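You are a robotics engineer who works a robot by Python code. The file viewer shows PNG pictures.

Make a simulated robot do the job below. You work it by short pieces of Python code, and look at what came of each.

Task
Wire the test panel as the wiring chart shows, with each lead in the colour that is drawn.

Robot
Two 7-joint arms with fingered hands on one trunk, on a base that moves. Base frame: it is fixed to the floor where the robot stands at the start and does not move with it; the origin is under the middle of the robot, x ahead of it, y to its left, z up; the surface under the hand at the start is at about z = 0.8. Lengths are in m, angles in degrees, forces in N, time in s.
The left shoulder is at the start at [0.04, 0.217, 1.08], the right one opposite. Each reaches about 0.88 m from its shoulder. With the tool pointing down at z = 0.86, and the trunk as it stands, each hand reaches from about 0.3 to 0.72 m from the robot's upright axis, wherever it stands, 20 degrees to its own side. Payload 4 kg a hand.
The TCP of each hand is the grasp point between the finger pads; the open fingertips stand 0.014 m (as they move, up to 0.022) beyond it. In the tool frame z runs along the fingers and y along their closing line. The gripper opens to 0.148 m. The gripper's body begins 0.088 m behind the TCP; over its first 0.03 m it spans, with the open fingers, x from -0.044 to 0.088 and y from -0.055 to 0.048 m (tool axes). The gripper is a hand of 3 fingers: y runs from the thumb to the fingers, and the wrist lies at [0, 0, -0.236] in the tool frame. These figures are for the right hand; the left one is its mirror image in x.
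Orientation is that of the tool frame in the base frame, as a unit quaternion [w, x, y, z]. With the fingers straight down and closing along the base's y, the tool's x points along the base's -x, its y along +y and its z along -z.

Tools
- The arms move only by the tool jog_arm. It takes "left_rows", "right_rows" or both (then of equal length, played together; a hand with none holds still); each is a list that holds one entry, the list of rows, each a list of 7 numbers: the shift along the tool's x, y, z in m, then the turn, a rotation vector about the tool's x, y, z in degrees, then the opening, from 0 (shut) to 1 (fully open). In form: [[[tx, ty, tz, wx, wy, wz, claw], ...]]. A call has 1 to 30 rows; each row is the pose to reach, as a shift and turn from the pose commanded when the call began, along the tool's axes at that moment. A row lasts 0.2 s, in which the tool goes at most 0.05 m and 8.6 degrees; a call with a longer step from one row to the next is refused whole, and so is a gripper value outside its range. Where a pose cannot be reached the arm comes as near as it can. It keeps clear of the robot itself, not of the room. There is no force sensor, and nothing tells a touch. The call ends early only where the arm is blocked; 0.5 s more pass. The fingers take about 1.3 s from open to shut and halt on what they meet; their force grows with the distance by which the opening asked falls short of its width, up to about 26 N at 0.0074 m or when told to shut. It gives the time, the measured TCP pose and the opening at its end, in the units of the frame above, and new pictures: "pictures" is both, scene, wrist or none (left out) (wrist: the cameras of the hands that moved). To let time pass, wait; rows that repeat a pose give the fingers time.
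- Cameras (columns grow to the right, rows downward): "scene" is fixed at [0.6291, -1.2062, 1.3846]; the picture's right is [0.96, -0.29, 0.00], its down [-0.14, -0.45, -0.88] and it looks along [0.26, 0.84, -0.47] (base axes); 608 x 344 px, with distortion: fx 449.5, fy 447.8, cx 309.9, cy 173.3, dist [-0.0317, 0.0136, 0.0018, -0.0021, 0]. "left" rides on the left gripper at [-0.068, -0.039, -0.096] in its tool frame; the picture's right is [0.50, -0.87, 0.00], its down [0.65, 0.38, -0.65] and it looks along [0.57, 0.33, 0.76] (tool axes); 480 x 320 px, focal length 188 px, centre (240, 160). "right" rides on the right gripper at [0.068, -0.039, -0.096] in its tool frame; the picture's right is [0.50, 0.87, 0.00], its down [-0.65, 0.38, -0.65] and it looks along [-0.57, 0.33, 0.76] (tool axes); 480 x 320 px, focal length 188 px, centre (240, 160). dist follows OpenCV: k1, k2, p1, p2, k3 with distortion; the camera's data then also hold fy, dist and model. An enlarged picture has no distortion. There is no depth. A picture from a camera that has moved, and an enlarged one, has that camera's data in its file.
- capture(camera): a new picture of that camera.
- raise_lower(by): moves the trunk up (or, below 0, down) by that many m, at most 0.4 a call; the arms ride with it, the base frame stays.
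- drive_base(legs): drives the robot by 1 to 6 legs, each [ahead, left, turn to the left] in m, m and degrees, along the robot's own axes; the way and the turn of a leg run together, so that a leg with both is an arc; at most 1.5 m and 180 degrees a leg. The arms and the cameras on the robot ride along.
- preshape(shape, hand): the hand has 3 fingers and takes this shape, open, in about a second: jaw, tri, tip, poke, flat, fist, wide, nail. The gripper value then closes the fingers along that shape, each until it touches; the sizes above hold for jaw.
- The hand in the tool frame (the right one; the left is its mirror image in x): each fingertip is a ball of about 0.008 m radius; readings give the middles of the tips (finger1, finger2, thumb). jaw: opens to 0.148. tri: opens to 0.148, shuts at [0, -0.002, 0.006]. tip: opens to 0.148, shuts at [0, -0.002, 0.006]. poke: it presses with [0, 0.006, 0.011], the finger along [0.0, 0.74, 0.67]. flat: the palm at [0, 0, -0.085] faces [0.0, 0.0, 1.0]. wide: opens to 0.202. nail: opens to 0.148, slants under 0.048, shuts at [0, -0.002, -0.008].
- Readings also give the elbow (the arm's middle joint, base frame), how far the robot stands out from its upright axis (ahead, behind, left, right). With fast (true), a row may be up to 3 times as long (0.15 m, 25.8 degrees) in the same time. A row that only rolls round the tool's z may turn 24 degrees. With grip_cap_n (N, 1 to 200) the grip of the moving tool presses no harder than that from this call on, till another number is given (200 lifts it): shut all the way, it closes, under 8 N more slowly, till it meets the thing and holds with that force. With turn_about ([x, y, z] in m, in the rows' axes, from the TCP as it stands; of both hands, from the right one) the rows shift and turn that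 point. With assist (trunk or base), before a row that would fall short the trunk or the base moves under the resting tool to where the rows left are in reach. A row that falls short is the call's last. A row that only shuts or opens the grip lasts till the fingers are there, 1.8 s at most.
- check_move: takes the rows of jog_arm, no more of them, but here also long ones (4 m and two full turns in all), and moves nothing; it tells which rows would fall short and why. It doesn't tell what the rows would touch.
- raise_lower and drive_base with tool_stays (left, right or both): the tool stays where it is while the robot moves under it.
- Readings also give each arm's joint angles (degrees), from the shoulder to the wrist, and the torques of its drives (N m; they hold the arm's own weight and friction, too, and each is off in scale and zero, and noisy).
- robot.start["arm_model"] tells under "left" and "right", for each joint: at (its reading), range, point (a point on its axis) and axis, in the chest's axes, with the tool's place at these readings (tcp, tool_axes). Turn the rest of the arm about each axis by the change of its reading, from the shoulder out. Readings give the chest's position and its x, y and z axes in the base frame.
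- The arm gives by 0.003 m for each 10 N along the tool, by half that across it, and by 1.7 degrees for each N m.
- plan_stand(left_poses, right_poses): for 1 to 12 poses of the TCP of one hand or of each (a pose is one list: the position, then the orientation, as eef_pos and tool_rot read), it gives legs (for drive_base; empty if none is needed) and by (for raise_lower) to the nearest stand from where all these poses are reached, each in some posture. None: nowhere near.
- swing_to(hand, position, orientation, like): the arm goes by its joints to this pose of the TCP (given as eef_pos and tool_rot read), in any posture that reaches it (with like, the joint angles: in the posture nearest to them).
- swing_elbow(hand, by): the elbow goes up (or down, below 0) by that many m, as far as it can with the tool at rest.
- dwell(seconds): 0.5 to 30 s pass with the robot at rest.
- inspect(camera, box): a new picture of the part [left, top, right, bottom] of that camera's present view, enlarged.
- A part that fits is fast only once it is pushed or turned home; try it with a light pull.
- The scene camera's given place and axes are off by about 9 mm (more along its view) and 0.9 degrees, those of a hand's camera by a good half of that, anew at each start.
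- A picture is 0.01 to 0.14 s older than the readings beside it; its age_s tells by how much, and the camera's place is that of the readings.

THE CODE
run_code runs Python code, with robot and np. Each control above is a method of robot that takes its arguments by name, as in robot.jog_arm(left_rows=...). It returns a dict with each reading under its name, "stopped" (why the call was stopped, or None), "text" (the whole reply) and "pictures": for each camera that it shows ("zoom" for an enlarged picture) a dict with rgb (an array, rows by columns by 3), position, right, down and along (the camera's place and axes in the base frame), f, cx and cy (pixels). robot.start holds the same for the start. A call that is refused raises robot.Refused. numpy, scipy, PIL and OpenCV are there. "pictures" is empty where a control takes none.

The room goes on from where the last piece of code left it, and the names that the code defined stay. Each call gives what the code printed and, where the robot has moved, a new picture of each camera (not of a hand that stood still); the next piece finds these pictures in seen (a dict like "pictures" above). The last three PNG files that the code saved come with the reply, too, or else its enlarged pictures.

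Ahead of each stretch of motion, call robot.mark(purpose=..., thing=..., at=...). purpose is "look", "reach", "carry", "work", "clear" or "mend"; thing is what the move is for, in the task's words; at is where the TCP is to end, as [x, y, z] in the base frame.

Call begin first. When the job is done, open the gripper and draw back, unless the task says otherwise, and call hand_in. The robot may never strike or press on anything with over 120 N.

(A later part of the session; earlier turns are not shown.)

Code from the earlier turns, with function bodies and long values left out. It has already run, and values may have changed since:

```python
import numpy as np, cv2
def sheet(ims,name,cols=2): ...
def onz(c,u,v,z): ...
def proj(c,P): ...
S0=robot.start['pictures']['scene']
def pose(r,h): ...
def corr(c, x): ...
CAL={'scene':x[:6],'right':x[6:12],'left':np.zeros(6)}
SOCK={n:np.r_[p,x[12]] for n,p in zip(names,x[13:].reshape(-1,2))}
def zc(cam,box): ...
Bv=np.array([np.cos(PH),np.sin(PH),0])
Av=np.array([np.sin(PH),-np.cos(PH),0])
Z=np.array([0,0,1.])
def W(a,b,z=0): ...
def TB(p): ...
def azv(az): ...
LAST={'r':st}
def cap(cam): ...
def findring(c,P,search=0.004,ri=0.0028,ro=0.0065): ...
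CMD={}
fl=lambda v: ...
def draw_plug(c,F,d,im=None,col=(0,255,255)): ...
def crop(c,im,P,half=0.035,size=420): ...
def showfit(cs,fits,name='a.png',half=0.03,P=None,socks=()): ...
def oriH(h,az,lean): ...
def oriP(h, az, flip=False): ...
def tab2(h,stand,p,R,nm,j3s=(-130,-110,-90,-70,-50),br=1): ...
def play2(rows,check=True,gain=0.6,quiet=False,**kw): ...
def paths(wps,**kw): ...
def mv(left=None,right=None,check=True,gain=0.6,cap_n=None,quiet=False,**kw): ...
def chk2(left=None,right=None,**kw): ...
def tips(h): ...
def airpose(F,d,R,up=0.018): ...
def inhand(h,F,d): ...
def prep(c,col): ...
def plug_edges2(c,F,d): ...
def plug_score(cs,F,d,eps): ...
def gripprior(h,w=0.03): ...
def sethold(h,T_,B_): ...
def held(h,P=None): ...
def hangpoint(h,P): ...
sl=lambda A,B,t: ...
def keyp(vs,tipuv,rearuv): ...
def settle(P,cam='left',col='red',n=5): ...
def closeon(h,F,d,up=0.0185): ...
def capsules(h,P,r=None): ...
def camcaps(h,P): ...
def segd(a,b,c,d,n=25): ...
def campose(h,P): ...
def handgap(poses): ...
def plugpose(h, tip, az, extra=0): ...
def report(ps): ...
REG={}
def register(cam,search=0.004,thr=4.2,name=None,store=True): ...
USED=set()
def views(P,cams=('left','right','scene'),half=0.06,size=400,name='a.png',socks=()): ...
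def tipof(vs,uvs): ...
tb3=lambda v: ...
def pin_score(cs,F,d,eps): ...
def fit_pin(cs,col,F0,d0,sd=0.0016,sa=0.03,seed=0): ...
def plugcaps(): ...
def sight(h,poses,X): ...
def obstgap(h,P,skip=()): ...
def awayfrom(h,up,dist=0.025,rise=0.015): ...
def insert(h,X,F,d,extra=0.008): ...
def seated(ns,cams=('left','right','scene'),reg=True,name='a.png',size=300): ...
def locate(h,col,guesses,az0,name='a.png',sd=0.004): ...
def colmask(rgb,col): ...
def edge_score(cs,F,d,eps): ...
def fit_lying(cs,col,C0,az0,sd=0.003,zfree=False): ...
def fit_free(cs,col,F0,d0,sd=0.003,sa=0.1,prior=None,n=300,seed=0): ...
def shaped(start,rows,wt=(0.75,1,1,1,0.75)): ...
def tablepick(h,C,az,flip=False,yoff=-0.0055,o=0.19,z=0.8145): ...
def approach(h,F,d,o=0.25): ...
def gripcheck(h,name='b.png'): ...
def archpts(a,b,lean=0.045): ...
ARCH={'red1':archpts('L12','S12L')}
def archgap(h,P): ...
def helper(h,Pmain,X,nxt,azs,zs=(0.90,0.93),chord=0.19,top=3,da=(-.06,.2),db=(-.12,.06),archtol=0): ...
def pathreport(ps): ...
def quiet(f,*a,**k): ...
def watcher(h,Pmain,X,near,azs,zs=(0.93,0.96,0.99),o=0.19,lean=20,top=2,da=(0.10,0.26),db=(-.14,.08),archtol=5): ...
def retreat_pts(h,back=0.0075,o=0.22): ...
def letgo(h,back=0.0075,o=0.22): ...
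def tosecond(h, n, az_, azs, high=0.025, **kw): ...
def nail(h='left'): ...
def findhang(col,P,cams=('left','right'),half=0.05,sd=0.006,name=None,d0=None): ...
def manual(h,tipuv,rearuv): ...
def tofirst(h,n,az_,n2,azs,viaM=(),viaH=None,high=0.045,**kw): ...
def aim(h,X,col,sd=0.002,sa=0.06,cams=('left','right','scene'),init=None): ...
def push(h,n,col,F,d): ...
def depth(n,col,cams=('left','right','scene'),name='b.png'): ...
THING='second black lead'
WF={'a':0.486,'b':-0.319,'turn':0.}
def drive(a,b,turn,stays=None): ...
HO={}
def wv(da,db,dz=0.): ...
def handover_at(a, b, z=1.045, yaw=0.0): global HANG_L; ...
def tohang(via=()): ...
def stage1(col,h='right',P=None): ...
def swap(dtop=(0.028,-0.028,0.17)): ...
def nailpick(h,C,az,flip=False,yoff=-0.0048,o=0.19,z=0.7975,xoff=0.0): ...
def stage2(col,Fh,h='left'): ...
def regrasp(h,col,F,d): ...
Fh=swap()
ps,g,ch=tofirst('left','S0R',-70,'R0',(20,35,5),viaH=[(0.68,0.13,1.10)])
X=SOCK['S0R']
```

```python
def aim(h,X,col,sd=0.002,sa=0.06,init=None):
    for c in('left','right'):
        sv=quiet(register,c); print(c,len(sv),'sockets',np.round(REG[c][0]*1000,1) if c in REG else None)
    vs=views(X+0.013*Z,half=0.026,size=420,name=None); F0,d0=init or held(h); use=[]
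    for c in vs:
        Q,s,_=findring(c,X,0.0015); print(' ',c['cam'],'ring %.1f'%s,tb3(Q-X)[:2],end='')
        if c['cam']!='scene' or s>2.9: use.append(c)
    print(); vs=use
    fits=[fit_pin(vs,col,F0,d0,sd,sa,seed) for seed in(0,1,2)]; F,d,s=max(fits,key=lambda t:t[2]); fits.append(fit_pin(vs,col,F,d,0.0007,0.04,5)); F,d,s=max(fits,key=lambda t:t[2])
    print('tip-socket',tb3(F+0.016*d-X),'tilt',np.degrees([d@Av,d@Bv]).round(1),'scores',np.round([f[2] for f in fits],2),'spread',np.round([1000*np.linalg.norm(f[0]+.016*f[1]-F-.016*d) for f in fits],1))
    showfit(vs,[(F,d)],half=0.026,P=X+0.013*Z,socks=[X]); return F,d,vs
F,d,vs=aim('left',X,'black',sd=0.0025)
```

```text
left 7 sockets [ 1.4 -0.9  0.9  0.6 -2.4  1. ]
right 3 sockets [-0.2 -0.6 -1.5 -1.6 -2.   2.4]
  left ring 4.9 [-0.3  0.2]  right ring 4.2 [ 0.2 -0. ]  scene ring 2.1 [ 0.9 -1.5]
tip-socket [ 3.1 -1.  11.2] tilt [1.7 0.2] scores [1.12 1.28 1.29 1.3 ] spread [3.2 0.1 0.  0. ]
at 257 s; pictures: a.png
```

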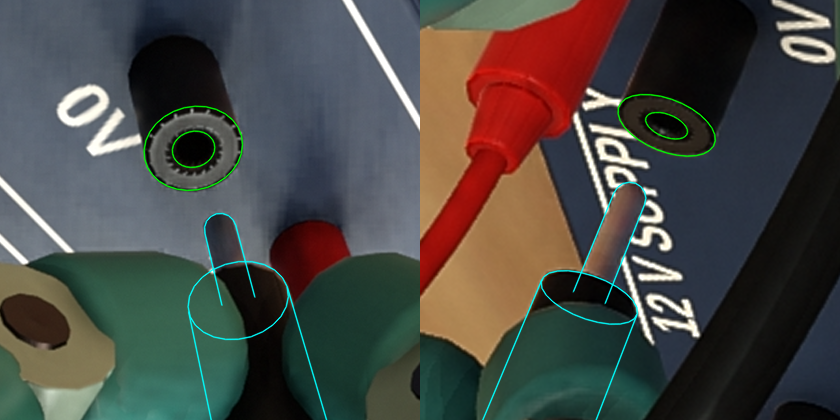

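```python
def depth(n,col,cams=('left','right','scene'),name='b.png',own=None):
    for c in('left','right'): quiet(register,c)
    X=SOCK[n]; vs=quiet(views,X+0.018*Z,cams,half=0.028,size=360,name=None); use=[c for c in vs if own is None or c['cam']==own]
    for c in use: prep(c,col)
    zs=np.arange(-0.003,0.0065,0.0003); best=[]
    for z in zs: best.append(max(edge_score(use,X+z*Z+da*Av+db*Bv,-Z,0.0005) for da,db in((0,0),(-.0005,0),(.0005,0),(0,-.0005),(0,.0005))))
    k=int(np.argmax(best)); print(n,'proud by %.1f mm'%(1000*zs[k]),'score %.2f, at 0: %.2f, at +4: %.2f'%(best[k],best[10],best[23]))
    if name: sheet([cv2.resize(draw_plug(c,X,-Z),(280,280),interpolation=cv2.INTER_AREA) for c in vs],name,cols=3)
    return zs[k]
def push(h,n,col,F,d):
    r=insert(h,SOCK[n],F,d); USED.add(n); e=pose(r,h)[0][2]-CMD[h][0][2]; z=depth(n,col,own=h); assert 0.004<e<0.0115 and z<0.002,(e,z)
push('left','S0R','black',F,d)
tosecond('right','R0',22,(-40,-55,-70)); X=SOCK['R0']; F,d,vs=aim('right',X,'black')
```

```text
L t 259.0 [0.584  0.2609 0.8795] err [1.3 0.6 6.9] [-0.2 -0.5 -0.2] gap 0.0089 q [69, 34, -74, 99, -140, 98, 47]
[[-9.3, 5.7, 5.1], [10.8, 5.2, 5.8], [0.3, -11.3, 4.4]] shoulder torque drop 6.6
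S0R proud by -3.0 mm score 0.23, at 0: 0.11, at +4: 0.06
13.5 [0.538 0.239 0.93 ] -40 clear 16.0 angle 85 gap 0.073
13.1 [0.538 0.259 0.93 ] -40 clear 11.6 angle 84 gap 0.084
left post gap 3.7 arches {'red1': 33, 'black1': 10, 'red2': 17}
right post gap 23.0 arches {'red2': 25}
rows 11 min gap 0.073 chord 0.174 0.195
L t 260.5 [0.5825 0.2612 0.8782] err [-0.2  0.9 -1.9] [-0.  -0.2  0. ] gap 0.0317 q [69, 35, -75, 99, -140, 98, 47]
L t 263.2 [0.5374 0.2388 0.9298] err [-0.4  0.2 -0.2] [-0.1 -0.3  0.1] gap 0.0261 q [70, 42, -73, 120, -154, 110, 83]
R t 263.2 [0.699  0.1769 0.9082] err [-0.4 -0.7  0.7] [0.1 0.1 0.2] gap 0.0099 q [78, 22, -85, 102, -138, 95, 63]
left 7 sockets [-0.1 -0.8  0.6  0.2  1.2  2.5]
right 2 sockets [-0.1 -1.1  0.  -0.5  0.3 -0.5]
  left ring 5.3 [ 0.2 -0. ]  right ring 4.1 [-0.2  0.2]  scene ring 0.5 [0.5 1.5]
tip-socket [1.8 2.1 8.8] tilt [-0.8  2.6] scores [1.42 1.39 1.44 1.45] spread [0.1 0.4 0.  0. ]
at 263 s; pictures: scene, right, left, b.png, a.png
```

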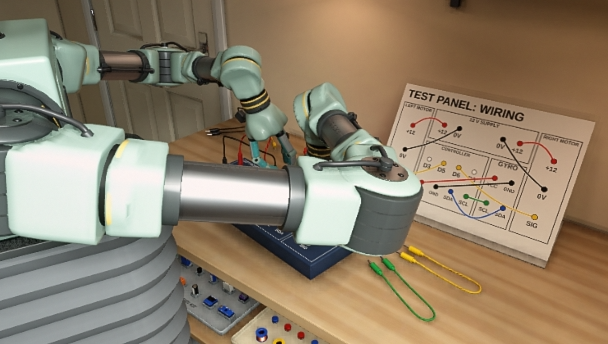

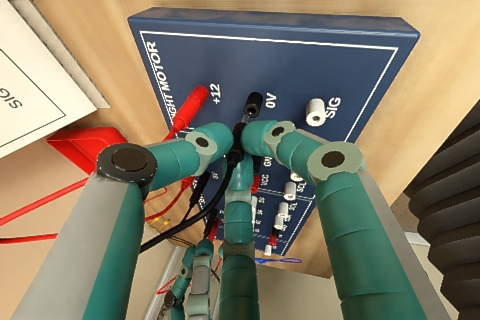

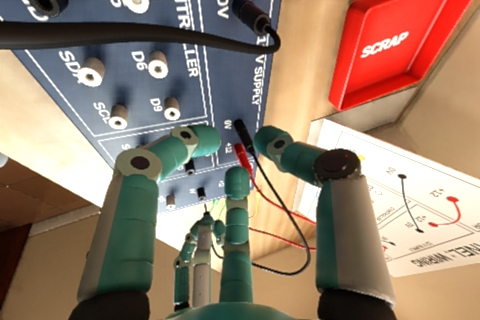

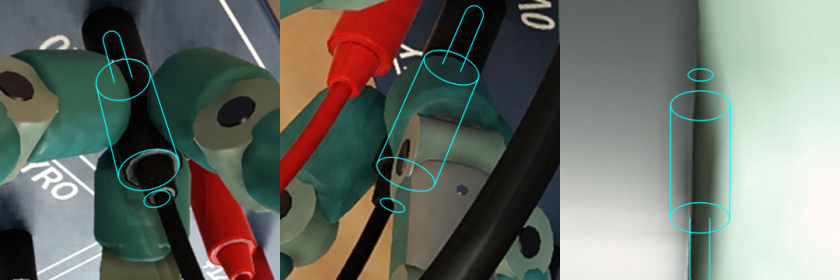

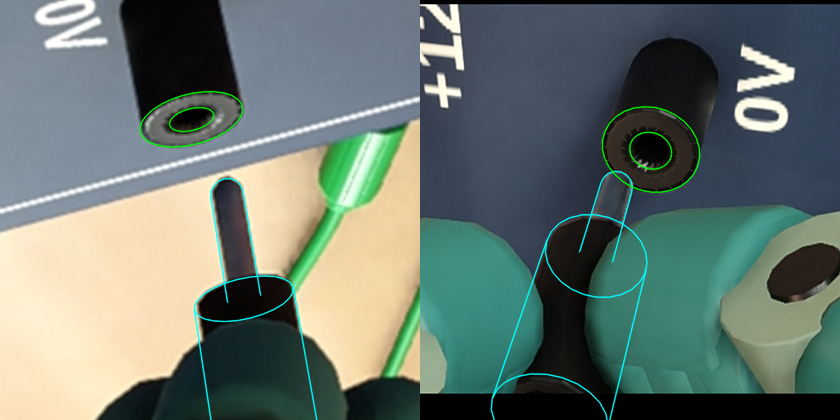

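```python
push('right','R0','black',F,d); ARCH['black2']=archpts('S0R','R0',0.03)
S0c=corr(S0,CAL['scene'])
for nm,uv in(('y1',(415,250.5)),('y2',(407,257.5)),('g1',(388.5,264)),('g2',(376,268.5))):
    v=[crop(S0c,S0['rgb'],onz(S0c,*uv,0.806),0.04,300)]; C,az,s=fit_lying(v,'yellow' if nm[0]=='y' else 'green',onz(S0c,*uv,0.806),-105 if nm[0]=='y' else -128,0.003); print(nm,TB(C),round(az,1),round(s,2))
for S_ in[(0.66,-0.30,-15,1.2),(0.70,-0.30,-15,1.2),(0.64,-0.29,-25,1.2)]:
    print(S_); tab2('left',S_,(0.87,0.2,0.8),oriP('left',-105),'yellow'); tab2('left',S_,(0.85,0.13,0.8),oriP('left',-128),'green')
    tab2('left',S_,TB(SOCK['D6'])+[0,0,.02],oriH('left',-40,16),'D6'); tab2('right',S_,TB(SOCK['RSIG'])+[0,0,.02],oriH('right',22,16),'RSIG')
```

```text
R t 265.1 [0.6969 0.1786 0.8816] err [0.1 1.7 6.3] [ 0.2 -0.4 -0. ] gap 0.01 q [76, 20, -87, 98, -139, 94, 62]
[[9.8, 4.9, 4.9], [-10.0, 5.1, 5.3], [0.4, -12.7, 4.8]] shoulder torque drop 5.2
R0 proud by -1.5 mm score 0.15, at 0: 0.14, at +4: 0.05
y1 [0.8607 0.2861 0.806 ] -114.5 -0.31
y2 [0.8458 0.2499 0.806 ] -128.4 -0.28
g1 [0.8226 0.2065 0.806 ] -106.3 -0.28
g2 [0.8069 0.1745 0.806 ] -133.8 -0.18
(0.66, -0.3, -15, 1.2)
yellow     J4  53 -130:( -83   68   39) -110:(-109   82   38) -90:(-135   96   30) -70:(-161  111   19) -50:( 171  123    4)
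green      J4  77 -130:( -91   60   39) -110:(-117   81   34) -90:(-142  102   22) -70:(-171  123    3) -50:( 153  144  -24)
D6         J4 120 -130:(-125   58   87) -110:(-130   70   79) -90:(-135   80   71) -70:(-140   91   64) -50:(-149  103   54)
RSIG       J4 107 -130:(-116   48  128) -110:(-132   76  110) -90:(-152  102   90) -70:(-179  129   62) -50:( 132  164   13)
(0.7, -0.3, -15, 1.2)
yellow     J4  65 -130:( -86   64   45) -110:(-112   80   43) -90:(-136   98   34) -70:(-162  115   20) -50:( 168  130    1)
green      J4  85 -130:( -96   59   44) -110:(-120   81   37) -90:(-143  103   23) -70:(-171  126    3) -50:( 150  150  -28)
D6         J4 119 -130:(-123   59   78) -110:(-127   69   72) -90:(-131   77   66) -70:(-136   86   60) -50:(-142   96   53)
RSIG       J4 102 -130:(-111   46  130) -110:(-131   76  112) -90:(-153  104   91) -70:( 175  132   61) -50:( 123  166    9)
(0.64, -0.29, -25, 1.2)
yellow     J4  65 -130:( -87   64   52) -110:(-111   80   49) -90:(-135   97   41) -70:(-160  113   28) -50:( 171  129    9)
green      J4  85 -130:( -96   59   50) -110:(-119   81   44) -90:(-142  102   31) -70:(-168  123   12) -50:( 156  147  -17)
D6         J4 129 -130:(-134   66   91) -110:(-136   73   85) -90:(-138   79   80) -70:(-141   85   76) -50:(-145   93   69)
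RSIG       J4 103 -130:(-109   43  121) -110:(-129   73  104) -90:(-150  101   83) -70:( 179  129   53) -50:( 128  163    4)
at 265 s; pictures: scene, right, b.png
```

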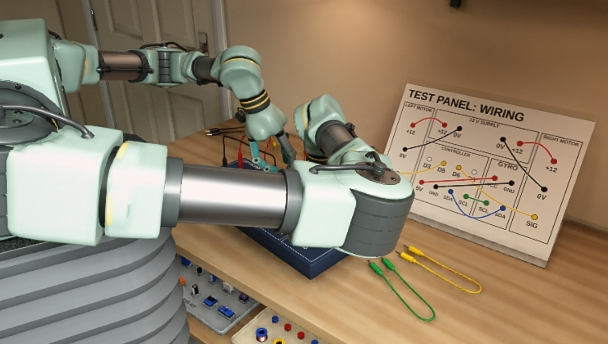

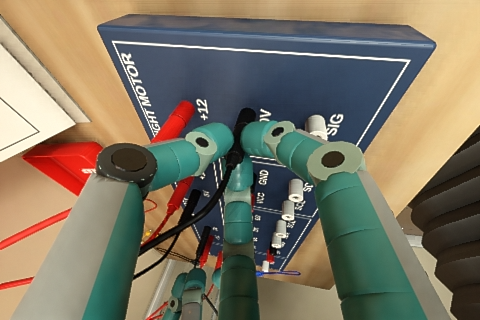

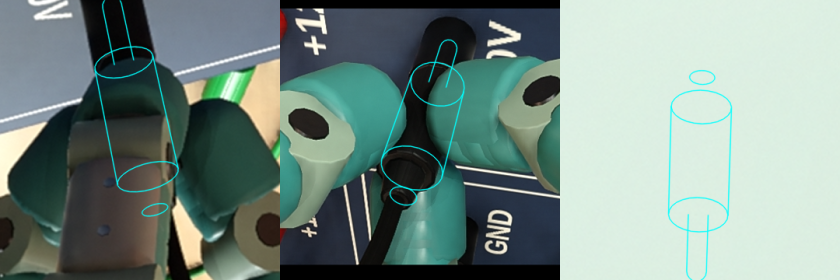

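```python
import inspect, time
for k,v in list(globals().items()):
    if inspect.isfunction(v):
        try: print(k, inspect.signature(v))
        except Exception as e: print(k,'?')
print(CMD)
print({k:np.round(TB(v),3) for k,v in SOCK.items()})
```

```text
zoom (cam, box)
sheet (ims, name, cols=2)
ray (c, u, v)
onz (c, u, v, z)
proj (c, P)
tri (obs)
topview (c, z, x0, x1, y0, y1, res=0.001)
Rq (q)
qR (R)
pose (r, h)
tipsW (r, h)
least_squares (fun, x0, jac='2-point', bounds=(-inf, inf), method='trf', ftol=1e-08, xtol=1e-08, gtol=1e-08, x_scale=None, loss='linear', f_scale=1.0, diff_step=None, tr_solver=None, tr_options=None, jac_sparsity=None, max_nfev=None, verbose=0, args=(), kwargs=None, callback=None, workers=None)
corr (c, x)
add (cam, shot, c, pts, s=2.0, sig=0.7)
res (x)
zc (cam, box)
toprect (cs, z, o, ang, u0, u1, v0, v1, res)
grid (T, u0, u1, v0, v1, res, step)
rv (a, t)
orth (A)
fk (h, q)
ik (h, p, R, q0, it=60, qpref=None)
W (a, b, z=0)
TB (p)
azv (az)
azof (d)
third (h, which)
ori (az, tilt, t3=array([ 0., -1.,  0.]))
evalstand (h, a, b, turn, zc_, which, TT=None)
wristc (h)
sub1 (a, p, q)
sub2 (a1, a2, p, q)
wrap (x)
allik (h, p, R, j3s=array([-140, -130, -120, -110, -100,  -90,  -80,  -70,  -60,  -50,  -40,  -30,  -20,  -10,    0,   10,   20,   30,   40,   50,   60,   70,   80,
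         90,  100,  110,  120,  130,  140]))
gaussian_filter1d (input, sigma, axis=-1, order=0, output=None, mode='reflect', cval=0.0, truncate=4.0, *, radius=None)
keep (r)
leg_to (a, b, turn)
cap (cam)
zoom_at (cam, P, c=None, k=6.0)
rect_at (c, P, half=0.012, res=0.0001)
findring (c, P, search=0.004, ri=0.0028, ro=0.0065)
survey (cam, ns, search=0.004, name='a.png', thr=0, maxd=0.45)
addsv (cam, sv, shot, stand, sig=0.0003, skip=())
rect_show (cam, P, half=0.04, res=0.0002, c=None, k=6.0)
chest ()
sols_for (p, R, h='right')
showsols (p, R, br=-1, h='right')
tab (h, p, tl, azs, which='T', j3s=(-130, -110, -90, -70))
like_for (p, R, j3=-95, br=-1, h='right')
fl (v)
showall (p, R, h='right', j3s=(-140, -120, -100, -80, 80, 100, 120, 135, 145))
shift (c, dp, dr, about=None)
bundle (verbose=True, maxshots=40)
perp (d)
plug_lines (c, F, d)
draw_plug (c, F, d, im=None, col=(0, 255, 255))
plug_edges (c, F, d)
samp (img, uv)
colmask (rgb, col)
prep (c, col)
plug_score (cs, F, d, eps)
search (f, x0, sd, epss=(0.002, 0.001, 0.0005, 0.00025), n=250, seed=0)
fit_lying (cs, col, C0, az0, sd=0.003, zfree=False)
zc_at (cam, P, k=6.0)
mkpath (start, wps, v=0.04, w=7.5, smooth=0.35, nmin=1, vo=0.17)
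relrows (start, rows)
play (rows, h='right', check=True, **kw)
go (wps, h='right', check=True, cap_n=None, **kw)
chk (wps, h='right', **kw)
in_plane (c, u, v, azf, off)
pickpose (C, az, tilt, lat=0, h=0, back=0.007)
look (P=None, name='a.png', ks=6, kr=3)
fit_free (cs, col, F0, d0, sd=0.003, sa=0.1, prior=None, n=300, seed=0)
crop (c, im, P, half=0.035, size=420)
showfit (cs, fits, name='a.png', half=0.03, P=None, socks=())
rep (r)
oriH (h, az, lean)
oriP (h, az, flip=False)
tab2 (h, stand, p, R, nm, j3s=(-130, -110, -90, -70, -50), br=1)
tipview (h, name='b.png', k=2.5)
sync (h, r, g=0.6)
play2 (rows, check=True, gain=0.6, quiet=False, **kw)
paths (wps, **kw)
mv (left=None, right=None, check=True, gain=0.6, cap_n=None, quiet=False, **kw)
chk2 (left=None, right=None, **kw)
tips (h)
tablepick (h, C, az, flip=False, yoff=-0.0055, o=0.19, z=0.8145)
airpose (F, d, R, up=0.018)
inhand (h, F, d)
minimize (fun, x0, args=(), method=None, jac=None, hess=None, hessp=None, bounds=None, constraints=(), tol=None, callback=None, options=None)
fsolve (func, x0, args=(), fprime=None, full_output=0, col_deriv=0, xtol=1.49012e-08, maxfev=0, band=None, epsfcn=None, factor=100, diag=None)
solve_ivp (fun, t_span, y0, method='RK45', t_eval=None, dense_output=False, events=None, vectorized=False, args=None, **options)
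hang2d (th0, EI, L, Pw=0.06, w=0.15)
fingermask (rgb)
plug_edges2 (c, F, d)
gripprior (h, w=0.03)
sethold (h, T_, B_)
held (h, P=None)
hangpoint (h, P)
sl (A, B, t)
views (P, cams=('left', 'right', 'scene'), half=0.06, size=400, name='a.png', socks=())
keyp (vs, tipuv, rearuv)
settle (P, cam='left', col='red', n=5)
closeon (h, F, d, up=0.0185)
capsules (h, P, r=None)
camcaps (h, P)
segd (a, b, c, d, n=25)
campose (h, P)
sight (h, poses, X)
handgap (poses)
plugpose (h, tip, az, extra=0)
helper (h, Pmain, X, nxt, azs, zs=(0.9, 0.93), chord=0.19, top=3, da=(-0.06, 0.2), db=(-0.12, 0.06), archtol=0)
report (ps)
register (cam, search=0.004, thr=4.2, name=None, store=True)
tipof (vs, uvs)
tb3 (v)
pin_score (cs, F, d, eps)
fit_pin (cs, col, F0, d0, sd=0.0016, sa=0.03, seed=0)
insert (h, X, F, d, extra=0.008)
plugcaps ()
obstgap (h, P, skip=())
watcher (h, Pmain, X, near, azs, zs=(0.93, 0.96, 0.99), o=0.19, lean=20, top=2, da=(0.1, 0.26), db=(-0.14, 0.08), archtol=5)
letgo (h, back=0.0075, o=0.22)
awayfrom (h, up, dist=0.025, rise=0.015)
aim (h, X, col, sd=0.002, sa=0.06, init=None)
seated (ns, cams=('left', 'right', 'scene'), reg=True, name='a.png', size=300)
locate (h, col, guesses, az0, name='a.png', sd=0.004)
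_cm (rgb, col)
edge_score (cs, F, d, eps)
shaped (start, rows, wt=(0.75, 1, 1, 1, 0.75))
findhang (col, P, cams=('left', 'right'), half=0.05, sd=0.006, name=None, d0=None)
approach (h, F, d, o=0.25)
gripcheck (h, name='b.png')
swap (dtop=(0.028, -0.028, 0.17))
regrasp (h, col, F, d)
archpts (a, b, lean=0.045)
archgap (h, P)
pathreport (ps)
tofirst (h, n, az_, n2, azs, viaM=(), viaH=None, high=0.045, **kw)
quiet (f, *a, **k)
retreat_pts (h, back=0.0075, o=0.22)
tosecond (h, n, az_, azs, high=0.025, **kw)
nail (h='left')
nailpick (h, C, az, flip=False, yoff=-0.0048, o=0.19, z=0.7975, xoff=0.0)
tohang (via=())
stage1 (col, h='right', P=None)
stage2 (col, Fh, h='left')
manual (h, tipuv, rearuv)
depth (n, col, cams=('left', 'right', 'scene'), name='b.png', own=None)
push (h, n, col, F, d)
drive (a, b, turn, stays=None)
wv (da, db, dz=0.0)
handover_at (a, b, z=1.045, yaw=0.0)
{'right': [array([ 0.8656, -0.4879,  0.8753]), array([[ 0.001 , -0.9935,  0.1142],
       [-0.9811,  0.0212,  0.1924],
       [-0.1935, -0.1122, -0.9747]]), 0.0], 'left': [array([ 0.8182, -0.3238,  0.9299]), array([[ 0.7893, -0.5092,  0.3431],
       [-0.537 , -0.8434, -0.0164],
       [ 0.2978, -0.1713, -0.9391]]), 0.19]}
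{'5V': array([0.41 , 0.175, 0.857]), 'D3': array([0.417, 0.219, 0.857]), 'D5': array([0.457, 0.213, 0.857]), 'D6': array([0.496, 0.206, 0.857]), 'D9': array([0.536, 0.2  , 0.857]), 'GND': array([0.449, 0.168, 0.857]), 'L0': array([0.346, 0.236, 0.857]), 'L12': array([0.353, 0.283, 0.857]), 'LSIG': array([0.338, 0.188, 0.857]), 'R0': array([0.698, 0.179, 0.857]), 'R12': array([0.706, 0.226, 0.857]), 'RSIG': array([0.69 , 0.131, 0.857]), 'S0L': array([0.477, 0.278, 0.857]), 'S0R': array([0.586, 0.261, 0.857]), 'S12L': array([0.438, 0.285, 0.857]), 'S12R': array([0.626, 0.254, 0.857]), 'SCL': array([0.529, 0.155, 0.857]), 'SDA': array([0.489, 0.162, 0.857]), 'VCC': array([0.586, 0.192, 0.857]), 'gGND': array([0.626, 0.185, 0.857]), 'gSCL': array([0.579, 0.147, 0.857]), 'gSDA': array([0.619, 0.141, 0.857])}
at 265 s; pictures: none, as the robot has not moved
```

```python
ims=[cap(c)['rgb'] for c in('scene','left','right')]
from PIL import Image
Image.fromarray(cv2.resize(ims[0],None,fx=2,fy=2,interpolation=cv2.INTER_CUBIC)).save('a.png')
Image.fromarray(cv2.resize(ims[1],None,fx=2,fy=2,interpolation=cv2.INTER_CUBIC)).save('b.png')
Image.fromarray(cv2.resize(ims[2],None,fx=2,fy=2,interpolation=cv2.INTER_CUBIC)).save('c.png')
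r=LAST['r']; print(r['text'][:1500]); print(WF,HO)
```

```text
t: 265.1
left_eef_pos: [0.8188, -0.3233, 0.9302]
left_tool_rot: [-0.041, 0.944, -0.278, 0.171]
left_finger_gap: 0.0261
left_shape: tip
left_fingertips: [[-0.0187, 0.0112, 0.0062], [0.0174, 0.0105, 0.006], [0.0002, -0.0219, 0.0056]]
left_joint angles: [69.8, 41.5, -72.6, 119.6, -154.2, 109.4, 83.1]
left_joint torques: [13.85, 2.38, 6.01, 1.45, -0.25, -0.3, -0.02]
left_elbow: [0.5803, -0.0916, 1.1072]
right_eef_pos: [0.867, -0.487, 0.8816]
right_tool_rot: [0.113, -0.699, 0.706, 0.027]
right_finger_gap: 0.01
right_shape: tip
right_fingertips: [[0.0098, 0.0049, 0.0049], [-0.01, 0.0051, 0.0053], [0.0004, -0.0127, 0.0048]]
right_joint angles: [76.1, 20.3, -86.6, 98.0, -138.7, 94.5, 62.0]
right_joint torques: [10.91, -0.11, 2.92, 0.68, -0.22, -0.18, 0.05]
right_elbow: [0.8014, -0.8122, 1.1179]
right joints allow a turn about the tool's z of: [130.0, -250.0]
trunk travel left (down, up): [-0.37, 0.135]
robot x, y, heading: [0.3613, -0.585, 11.9]
stands out: [0.566, 0.276, 0.509, 0.374]
chest position: [0.3659, -0.5814, 1.201]
chest axes: [[0.9782, 0.2076, -0.0033], [-0.2076, 0.9782, -0.0004], [0.0032, 0.0011, 1.0]]
{'a': np.float64(0.46842219112017996), 'b': np.float64(-0.2830816850438643), 'turn': np.float64(-25.4)} {'P': array([ 0.731 , -0.3556,  1.06  ]), 'yaw': -25}
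at 265 s; pictures: a.png, b.png, c.png
```

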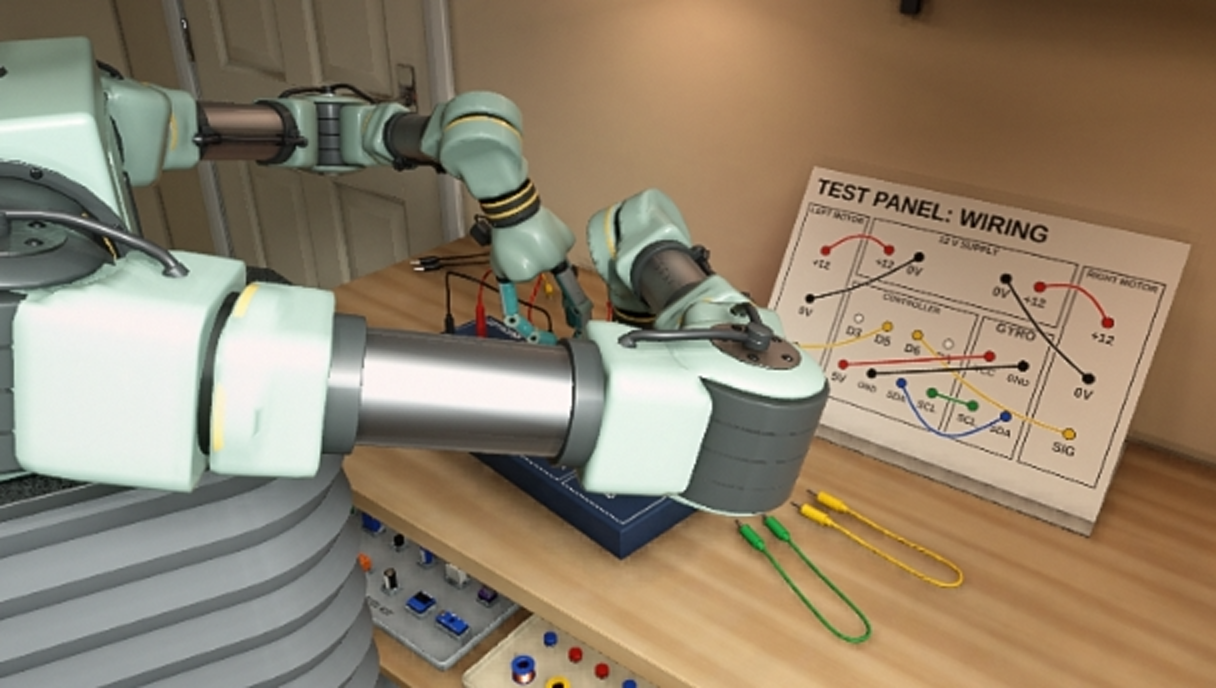

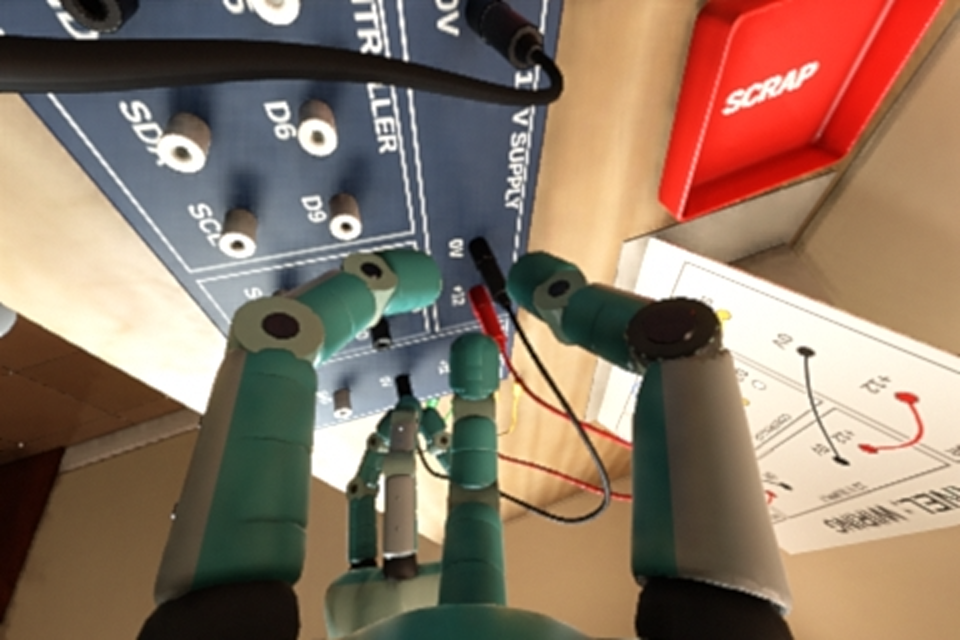

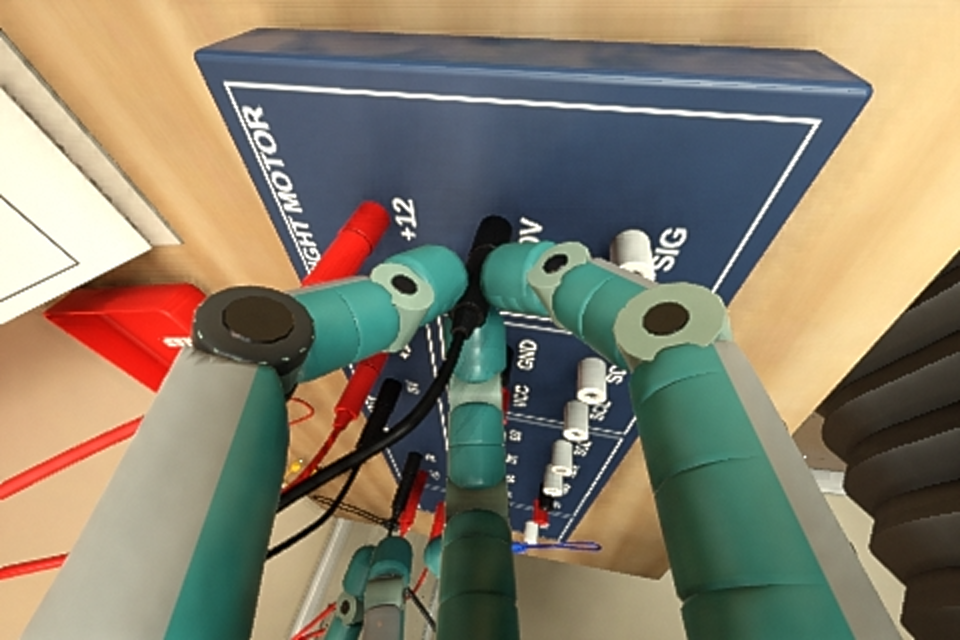

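```python
REG.clear()
ply=locate('scene','yellow',[(0.861,0.286),(0.846,0.255)],-110,name='a.png',sd=0.005)
plg=locate('scene','green',[(0.823,0.207),(0.807,0.175)],-128,name='b.png',sd=0.005)
z=zc('scene',[340,220,500,330]); Image.fromarray(z['rgb']).save('c.png')
```

```text
[0.8553 0.2828 0.806 ] -97.4 1.03
[0.8517 0.2533 0.806 ] -97.3 1.08
[0.8315 0.2098 0.806 ] -117.6 0.89
[0.8178 0.1833 0.806 ] -117.4 1.0
at 265 s; pictures: a.png, b.png, c.png
```

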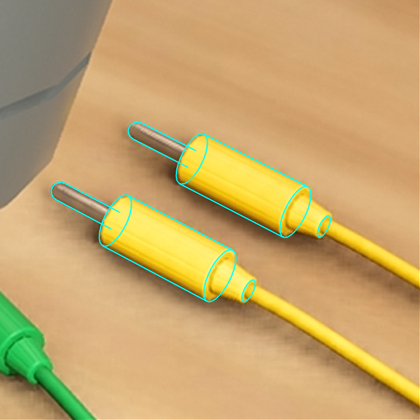

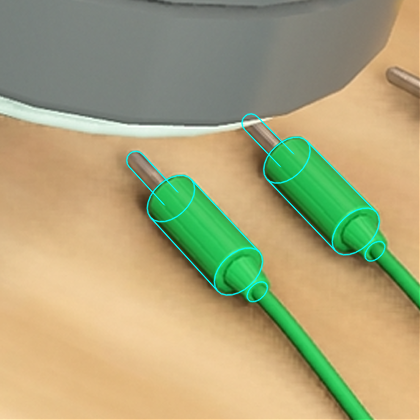

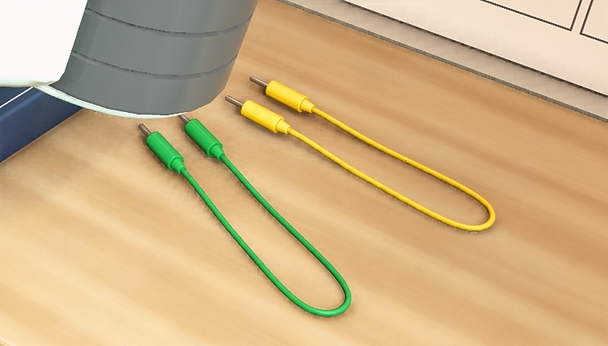

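```python
for st in[(0.70,-0.285,-25,1.2),(0.70,-0.285,-18,1.2),(0.66,-0.285,-25,1.2),(0.72,-0.285,-10,1.2)]:
    print(st); t=st[2]
    tab2('left',st,(0.855,0.285,0.7975),oriP('left',-97),'pickY')
    tab2('left',st,(0.83,0.21,0.7975),oriP('left',-117),'pickG')
    for az in(-40,-70):
        p,R=plugpose('left',SOCK['D6']-0.02*Z,az); tab2('left',st,TB(p),R,'D6 %d'%az)
    for az in(20,40):
        p,R=plugpose('right',SOCK['RSIG']-0.02*Z,az); tab2('right',st,TB(p),R,'RSIG %d'%az)
for az in(-20,-40,-55,-70,-90):
    P=(*plugpose('left',SOCK['D6']-0.018*Z,az),0.); print('D6',az,obstgap('left',P,['D6']),archgap('left',P))
for az in(0,20,40,60):
    P=(*plugpose('right',SOCK['RSIG']-0.018*Z,az),0.); print('RSIG',az,obstgap('right',P,['RSIG']),archgap('right',P))
print({k:[TB(p).round(3).tolist() for p in v[2:7:2]] for k,v in ARCH.items()})
print(robot.start['arm_model']['left'])
```

```text
(0.7, -0.285, -25, 1.2)
pickY      J4  62 -130:( -86   64   46) -110:(-109   79   44) -90:(-130   93   38) -70:(-153  108   27) -50:(-178  122   12)
pickG      J4  86 -130:( -98   60   50) -110:(-118   79   44) -90:(-137   97   33) -70:(-159  116   18) -50:( 172  137   -4)
D6 -40     J4 128 -130:(-129   69   75) -110:(-130   72   72) -90:(-131   74   71) -70:(-132   77   69) -50:(-133   80   67)
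D6 -70     J4 122 -130:(-115   67   34) -110:(-117   70   33) -90:(-118   72   32) -70:(-119   75   31) -50:(-121   78   29)
RSIG 20    J4  98 -130:(-103   41  126) -110:(-128   75  110) -90:(-155  106   86) -70:( 167  137   51) -50:( 108  170   -6)
RSIG 40    J4  97 -130:( -98   37  101) -110:(-122   69   88) -90:(-146   98   68) -70:(-179  127   38) -50:( 129  160  -10)
(0.7, -0.285, -18, 1.2)
pickY      J4  50 -130:( -82   69   37) -110:(-107   81   36) -90:(-130   93   30) -70:(-154  106   21) -50:(-179  117    8)
pickG      J4  78 -130:( -93   60   43) -110:(-116   79   38) -90:(-138   98   27) -70:(-162  117   12) -50:( 167  137  -10)
D6 -40     J4 123 -130:(-125   63   77) -110:(-128   71   72) -90:(-131   78   68) -70:(-134   85   63) -50:(-139   94   57)
D6 -70     J4 117 -130:(-110   61   36) -110:(-115   69   32) -90:(-119   76   29) -70:(-123   83   26) -50:(-129   92   21)
RSIG 20    J4 103 -130:(-111   45  133) -110:(-131   78  114) -90:(-155  107   91) -70:( 169  137   57)
RSIG 40    J4 103 -130:(-107   40  109) -110:(-126   71   93) -90:(-147   99   73) -70:(-177  127   45) -50:( 132  162   -4)
(0.66, -0.285, -25, 1.2)
pickY      J4  50 -130:( -82   68   41) -110:(-106   80   40) -90:(-129   93   34) -70:(-152  105   25) -50:(-177  117   13)
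pickG      J4  78 -130:( -93   60   46) -110:(-115   79   42) -90:(-136   97   32) -70:(-160  116   17) -50:( 171  135   -4)
D6 -40     J4 129 -130:(-131   67   85) -110:(-133   73   80) -90:(-135   79   77) -70:(-137   84   73) -50:(-140   90   68)
D6 -70     J4 123 -130:(-117   63   44) -110:(-119   70   41) -90:(-122   75   39) -70:(-124   80   36) -50:(-128   86   32)
RSIG 20    J4 102 -130:(-109   43  125) -110:(-129   75  108) -90:(-153  104   85) -70:( 173  134   53) -50:( 112  174   -7)
RSIG 40    J4 101 -130:(-102   38  100) -110:(-123   68   85) -90:(-145   96   66) -70:(-173  125   39) -50:( 137  158   -7)
(0.72, -0.285, -10, 1.2)
pickY      J4  38 -130:( -81   73   27) -110:(-106   83   26) -90:(-130   93   21) -70:(-154  103   14) -50:(-178  112    4)
pickG      J4  73 -130:( -90   61   35) -110:(-115   80   31) -90:(-138   99   21) -70:(-164  118    5) -50:( 164  136  -17)
D6 -40     J4 117 -130:(-118   58   73) -110:(-123   70   67) -90:(-129   80   61) -70:(-135   90   54) -50:(-143  102   46)
D6 -70     J4 111 -130:(-103   57   30) -110:(-111   69   27) -90:(-118   79   23) -70:(-125   89   17) -50:(-135  102   10)
RSIG 20    J4 107 -130:(-116   49  140) -110:(-134   81  120) -90:(-157  109   97) -70:( 169  139   64)
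RSIG 40    J4 107 -130:(-114   44  118) -110:(-130   73  100) -90:(-149  100   80) -70:(-177  128   52) -50:( 132  165    0)
D6 -20 12.0 {'red1': 46, 'black1': 33, 'red2': 93, 'black2': 65}
D6 -40 17.3 {'red1': 42, 'black1': 20, 'red2': 103, 'black2': 76}
D6 -55 19.3 {'red1': 46, 'black1': 13, 'red2': 111, 'black2': 83}
D6 -70 14.8 {'red1': 28, 'black1': 2, 'red2': 118, 'black2': 81}
D6 -90 10.1 {'red1': -1, 'black1': -11, 'red2': 106, 'black2': 68}
RSIG 0 23.4 {'red2': 74, 'black2': 28}
RSIG 20 16.6 {'red2': 63, 'black2': 21}
RSIG 40 9.3 {'red2': 49, 'black2': 10}
RSIG 60 5.1 {'red2': 41, 'black2': -4}
{'red1': [[0.365, 0.306, 0.968], [0.395, 0.329, 0.993], [0.425, 0.307, 0.968]], 'black1': [[0.363, 0.249, 0.966], [0.407, 0.271, 0.99], [0.456, 0.279, 0.966]], 'red2': [[0.646, 0.274, 0.966], [0.682, 0.287, 0.99], [0.702, 0.254, 0.966]], 'black2': [[0.611, 0.261, 0.963], [0.66, 0.244, 0.986], [0.69, 0.203, 0.963]]}
{'at': [118.8, 36.76, -88.12, 106.21, -107.07, 126.51, -62.14], 'range': [[-66.0, 170.0], [-23.0, 147.0], [-147.0, 147.0], [2.0, 144.0], [-164.0, 164.0], [-164.0, 164.0], [-172.0, 172.0]], 'point': [[0.0354, 0.1467, 0.0009], [0.0354, 0.2169, 0.0009], [0.1122, 0.2825, 0.0435], [0.3065, 0.4115, 0.1525], [0.3568, 0.3388, 0.184], [0.4119, 0.1621, 0.2214], [0.4123, 0.1621, 0.1664]], 'axis': [[0.0, -1.0, 0.0003], [-0.4854, 0.0003, 0.8743], [-0.7004, -0.5986, -0.3887], [0.5023, -0.0266, -0.8643], [-0.2914, 0.9358, -0.1982], [0.4004, 0.7657, 0.5033], [-0.0077, 0.0, 1.0]], 'slides': [False, False, False, False, False, False, False], 'tcp': [0.4137, 0.1621, -0.0143], 'tool_axes': [[-1.0, -0.0005, -0.0077], [-0.0005, 1.0, 0.0], [0.0077, 0.0, -1.0]]}
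at 265 s; pictures: none, as the robot has not moved
```

```python
up,aw=retreat_pts('right')
keepc=CMD['right']; CMD['right']=[keepc[0]+0.0075*Z,keepc[1],0.22]
Rp=oriP('left',-97)
L=[(W(0.542,0.205,0.975),CMD['left'][1],0.19),(W(0.575,0.205,1.04),sl(CMD['left'][1],Rp,.5),0.19),(W(0.63,0.25,1.055),Rp,0.19)]
Rr=[up,aw,(W(0.75,0.05,1.02),oriH('right',15,28),0.33)]
ps=paths({'left':L,'right':Rr},v=0.025,smooth=0.8); CMD['right']=keepc
pathreport(ps)
print([TB(p[0]).round(3).tolist() for p in ps['right']])
```

```text
left post gap 47.9 arches {'red1': 77, 'black1': 40, 'red2': 59, 'black2': 33}
right post gap 2.0 arches {'red2': 22, 'black2': 6}
rows 10 min gap 0.074 chord 0.178 0.236
[[0.699, 0.171, 0.893], [0.704, 0.16, 0.91], [0.71, 0.146, 0.925], [0.716, 0.13, 0.938], [0.722, 0.116, 0.952], [0.728, 0.101, 0.967], [0.734, 0.087, 0.982], [0.74, 0.072, 0.997], [0.747, 0.058, 1.012], [0.75, 0.05, 1.02]]
at 265 s; pictures: none, as the robot has not moved
```

```python
letgo('right'); robot.mark(purpose='clear',thing='black lead',at=fl(Rr[-1][0])); play2(ps)
THING='yellow lead'
seated(['R0','R12','S0R','S12R'],size=260)
print(TB(LAST['r']['left_elbow']),TB(LAST['r']['right_elbow']))
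```

```text
R t 266.6 [0.6963 0.1784 0.8816] err [-0.5  1.5 -1.2] [ 0.1 -0.2  0.1] gap 0.0321 q [76, 20, -87, 98, -138, 95, 62]
L t 269.9 [0.6291 0.2509 1.0558] err [-0.9  0.9  0.8] [ 0.2  0.3 -0.1] gap 0.0261 q [97, 19, -84, 81, -128, 124, 37]
R t 269.9 [0.7504 0.0502 1.0202] err [0.4 0.2 0.2] [-0.3  0.1 -0. ] gap 0.0493 q [82, 46, -73, 138, -138, 101, 80]
left {'D6': (-2.0, -0.3), 'D9': (-2.0, -0.5), 'SCL': (-2.2, -0.4), 'SDA': (-2.0, -0.3), 'VCC': (-2.1, -0.5), 'gGND': (-2.6, 0.3), 'gSCL': (-2.4, -0.2), 'gSDA': (-2.5, -0.3)}
  reg [ 1.  -0.5  0.8 -2.5 -2.4  1.2] worst 2.2
right {'D9': (-2.6, 0.3), 'RSIG': (-2.7, 0.6), 'SCL': (-2.7, 0.4), 'SDA': (-2.8, 0.1), 'VCC': (-2.6, 0.4), 'gGND': (-2.7, 0.5), 'gSCL': (-2.8, 0.4), 'gSDA': (-2.9, 0.4)}
  reg [ 0.8 -2.2 -0.3  0.3 -0.6 -1.4] worst 2.2
[0.3517 0.202  1.2445] [ 1.0155 -0.194   1.175 ]
at 270 s; pictures: scene, right, left, a.png
```

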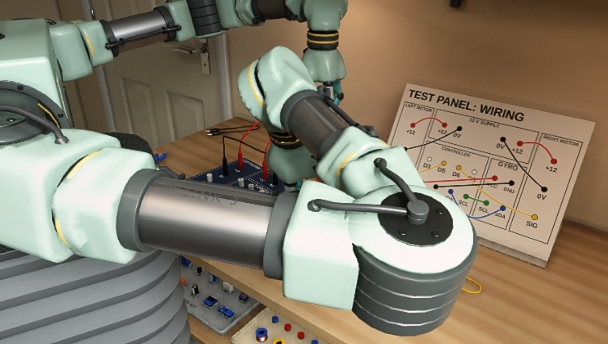

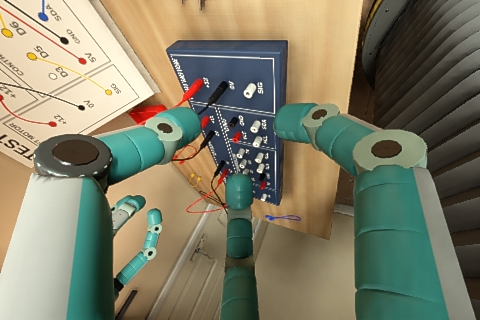

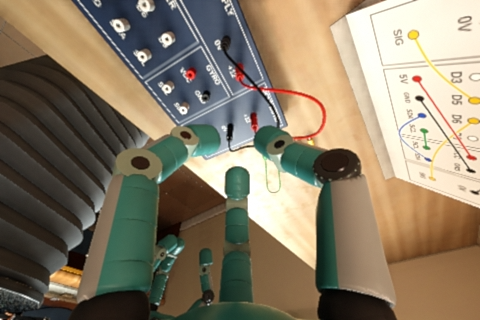

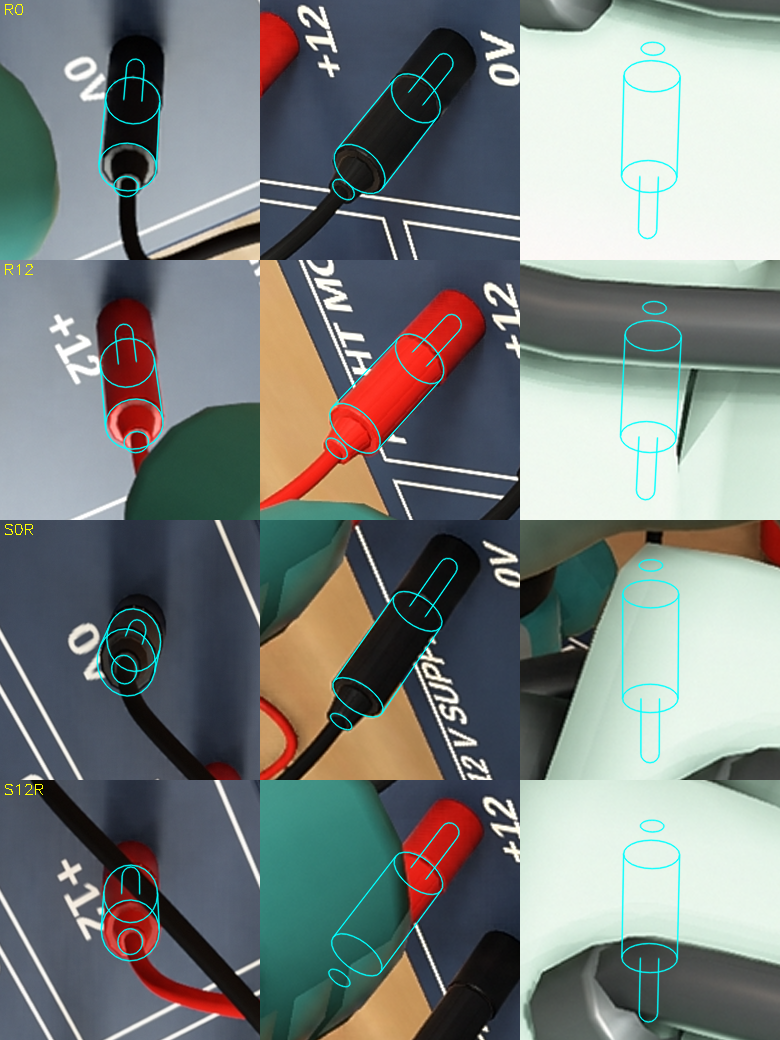

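```python
print(TB(np.array([0.6291,-1.2062,1.3846])))
c=corr(cap('left'),CAL['left']); im=c['rgb'].copy()
for b in(-0.55,-0.285,-0.02):
    for a in(0.7,0.85,1.0,1.15):
        for z in (0.0,):
            u,v=proj(c,W(a,b,z))[0]; print(a,b,int(u),int(v)); cv2.circle(im,(int(u),int(v)),2,(255,255,0),-1)
Image.fromarray(cv2.resize((255*(im/255.)**0.6).astype(np.uint8),None,fx=2.2,fy=2.2,interpolation=cv2.INTER_CUBIC)).save('a.png')
```

```text
[ 1.1249 -0.4465  1.3846]
0.7 -0.55 152 119
0.85 -0.55 169 134
1.0 -0.55 185 147
1.15 -0.55 199 159
0.7 -0.285 178 96
0.85 -0.285 195 114
1.0 -0.285 211 130
1.15 -0.285 224 144
0.7 -0.02 209 69
0.85 -0.02 226 90
1.0 -0.02 241 109
1.15 -0.02 253 125
at 270 s; pictures: a.png
```

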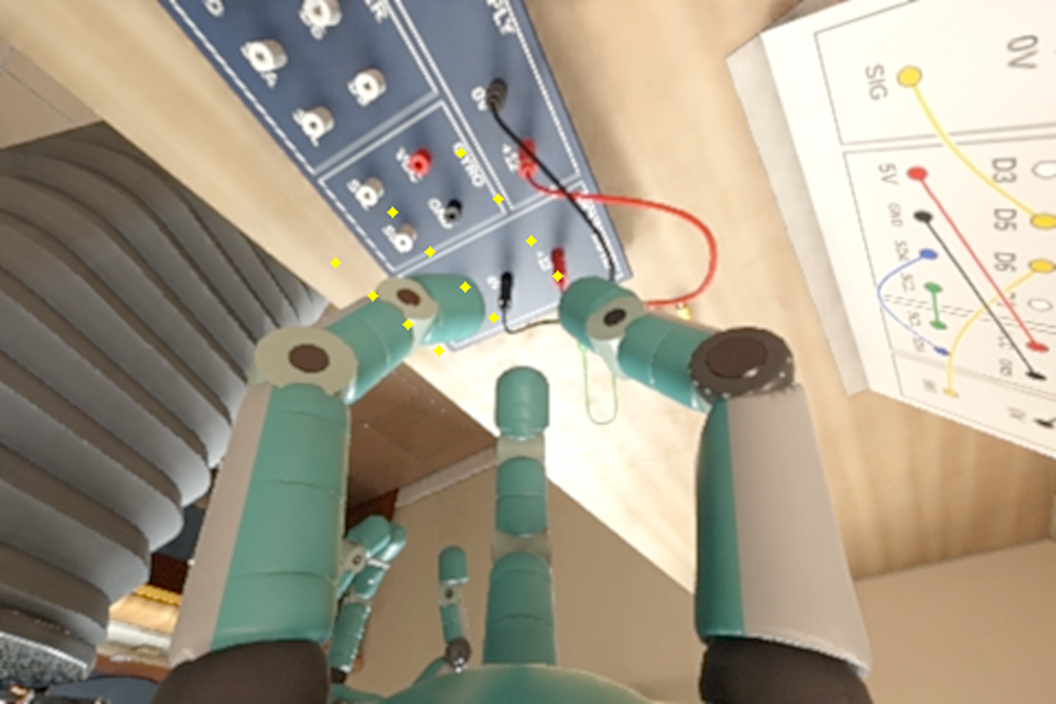

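```python
c=corr(cap('right'),CAL['right']); im=c['rgb'].copy()
for b in(-0.55,-0.285,-0.02):
    for a in(0.7,0.85,1.0,1.15):
        u,v=proj(c,W(a,b,0))[0]; print(a,b,int(u),int(v)); cv2.circle(im,(int(u),int(v)),2,(255,255,0),-1)
Image.fromarray(cv2.resize((255*(im/255.)**0.6).astype(np.uint8),None,fx=2.2,fy=2.2,interpolation=cv2.INTER_CUBIC)).save('a.png')
```

```text
0.7 -0.55 702 -168
0.85 -0.55 851 -361
1.0 -0.55 1189 -797
1.15 -0.55 2689 -2736
0.7 -0.285 502 -99
0.85 -0.285 551 -212
1.0 -0.285 634 -407
1.15 -0.285 813 -822
0.7 -0.02 382 -57
0.85 -0.02 394 -135
1.0 -0.02 414 -252
1.15 -0.02 446 -447
at 270 s; pictures: a.png
```

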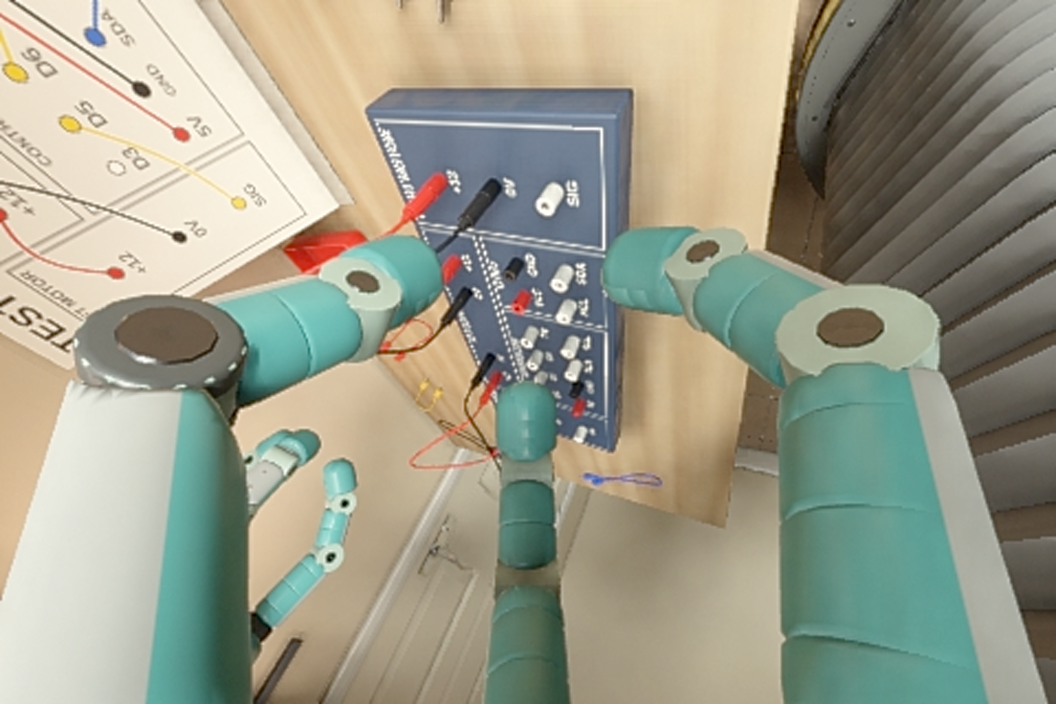

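```python
robot.mark(purpose='reach',thing=THING,at=fl(W(0.855,0.283,0.81)))
r=drive(0.69,-0.285,-24)
print(TB(r['left_elbow']),TB(r['right_elbow']))
Rp=oriP('left',-97.4)
chk2(left=[(W(0.855,0.278,0.95),Rp,0.19),(W(0.855,0.278,0.795),Rp,0.19)])
```

```text
t 272.5 stand [  0.69   -0.279 -24.2  ] [0.8364 0.2535 1.0545] [0.9626 0.0569 1.0189] chest z 1.1992
[0.5631 0.2021 1.2474] [ 1.2343 -0.1806  1.1746]
every row is in reach
at 272 s; pictures: scene, right, left
```

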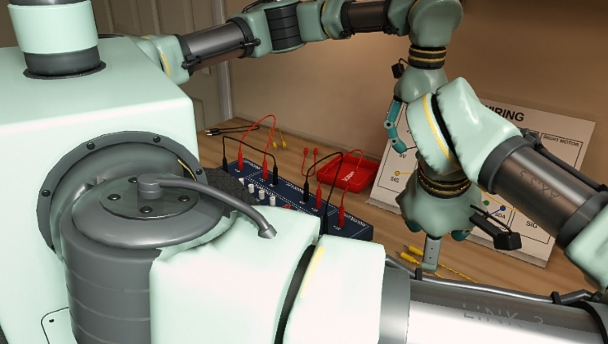

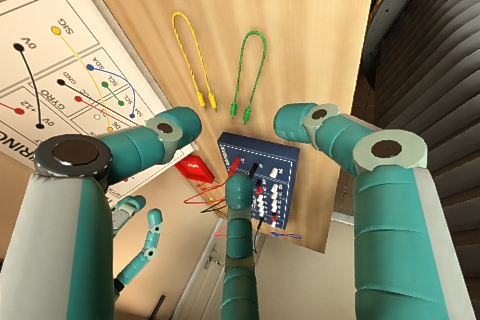

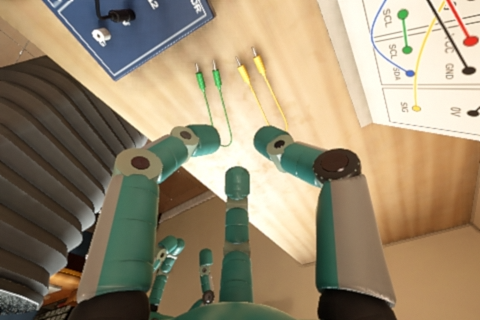

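```python
nail(); mv([(W(0.855,0.284,0.865),Rp,0.2)],v=0.03,vo=0.13,cap_n=200)
REG.clear(); pl=locate('left','yellow',[(0.8553,0.2828),(0.8517,0.2533)],-97.4)
```

```text
L t 275.7 [0.8563 0.2845 0.8638] err [ 1.3  0.5 -1.2] [ 0.3  0.2 -0.1] gap 0.0432 q [78, 15, -86, 69, -134, 104, 38]
[0.853  0.2842 0.806 ] -96.8 0.98
[0.8495 0.2546 0.806 ] -97.0 0.88
at 276 s; pictures: scene, left, a.png
```

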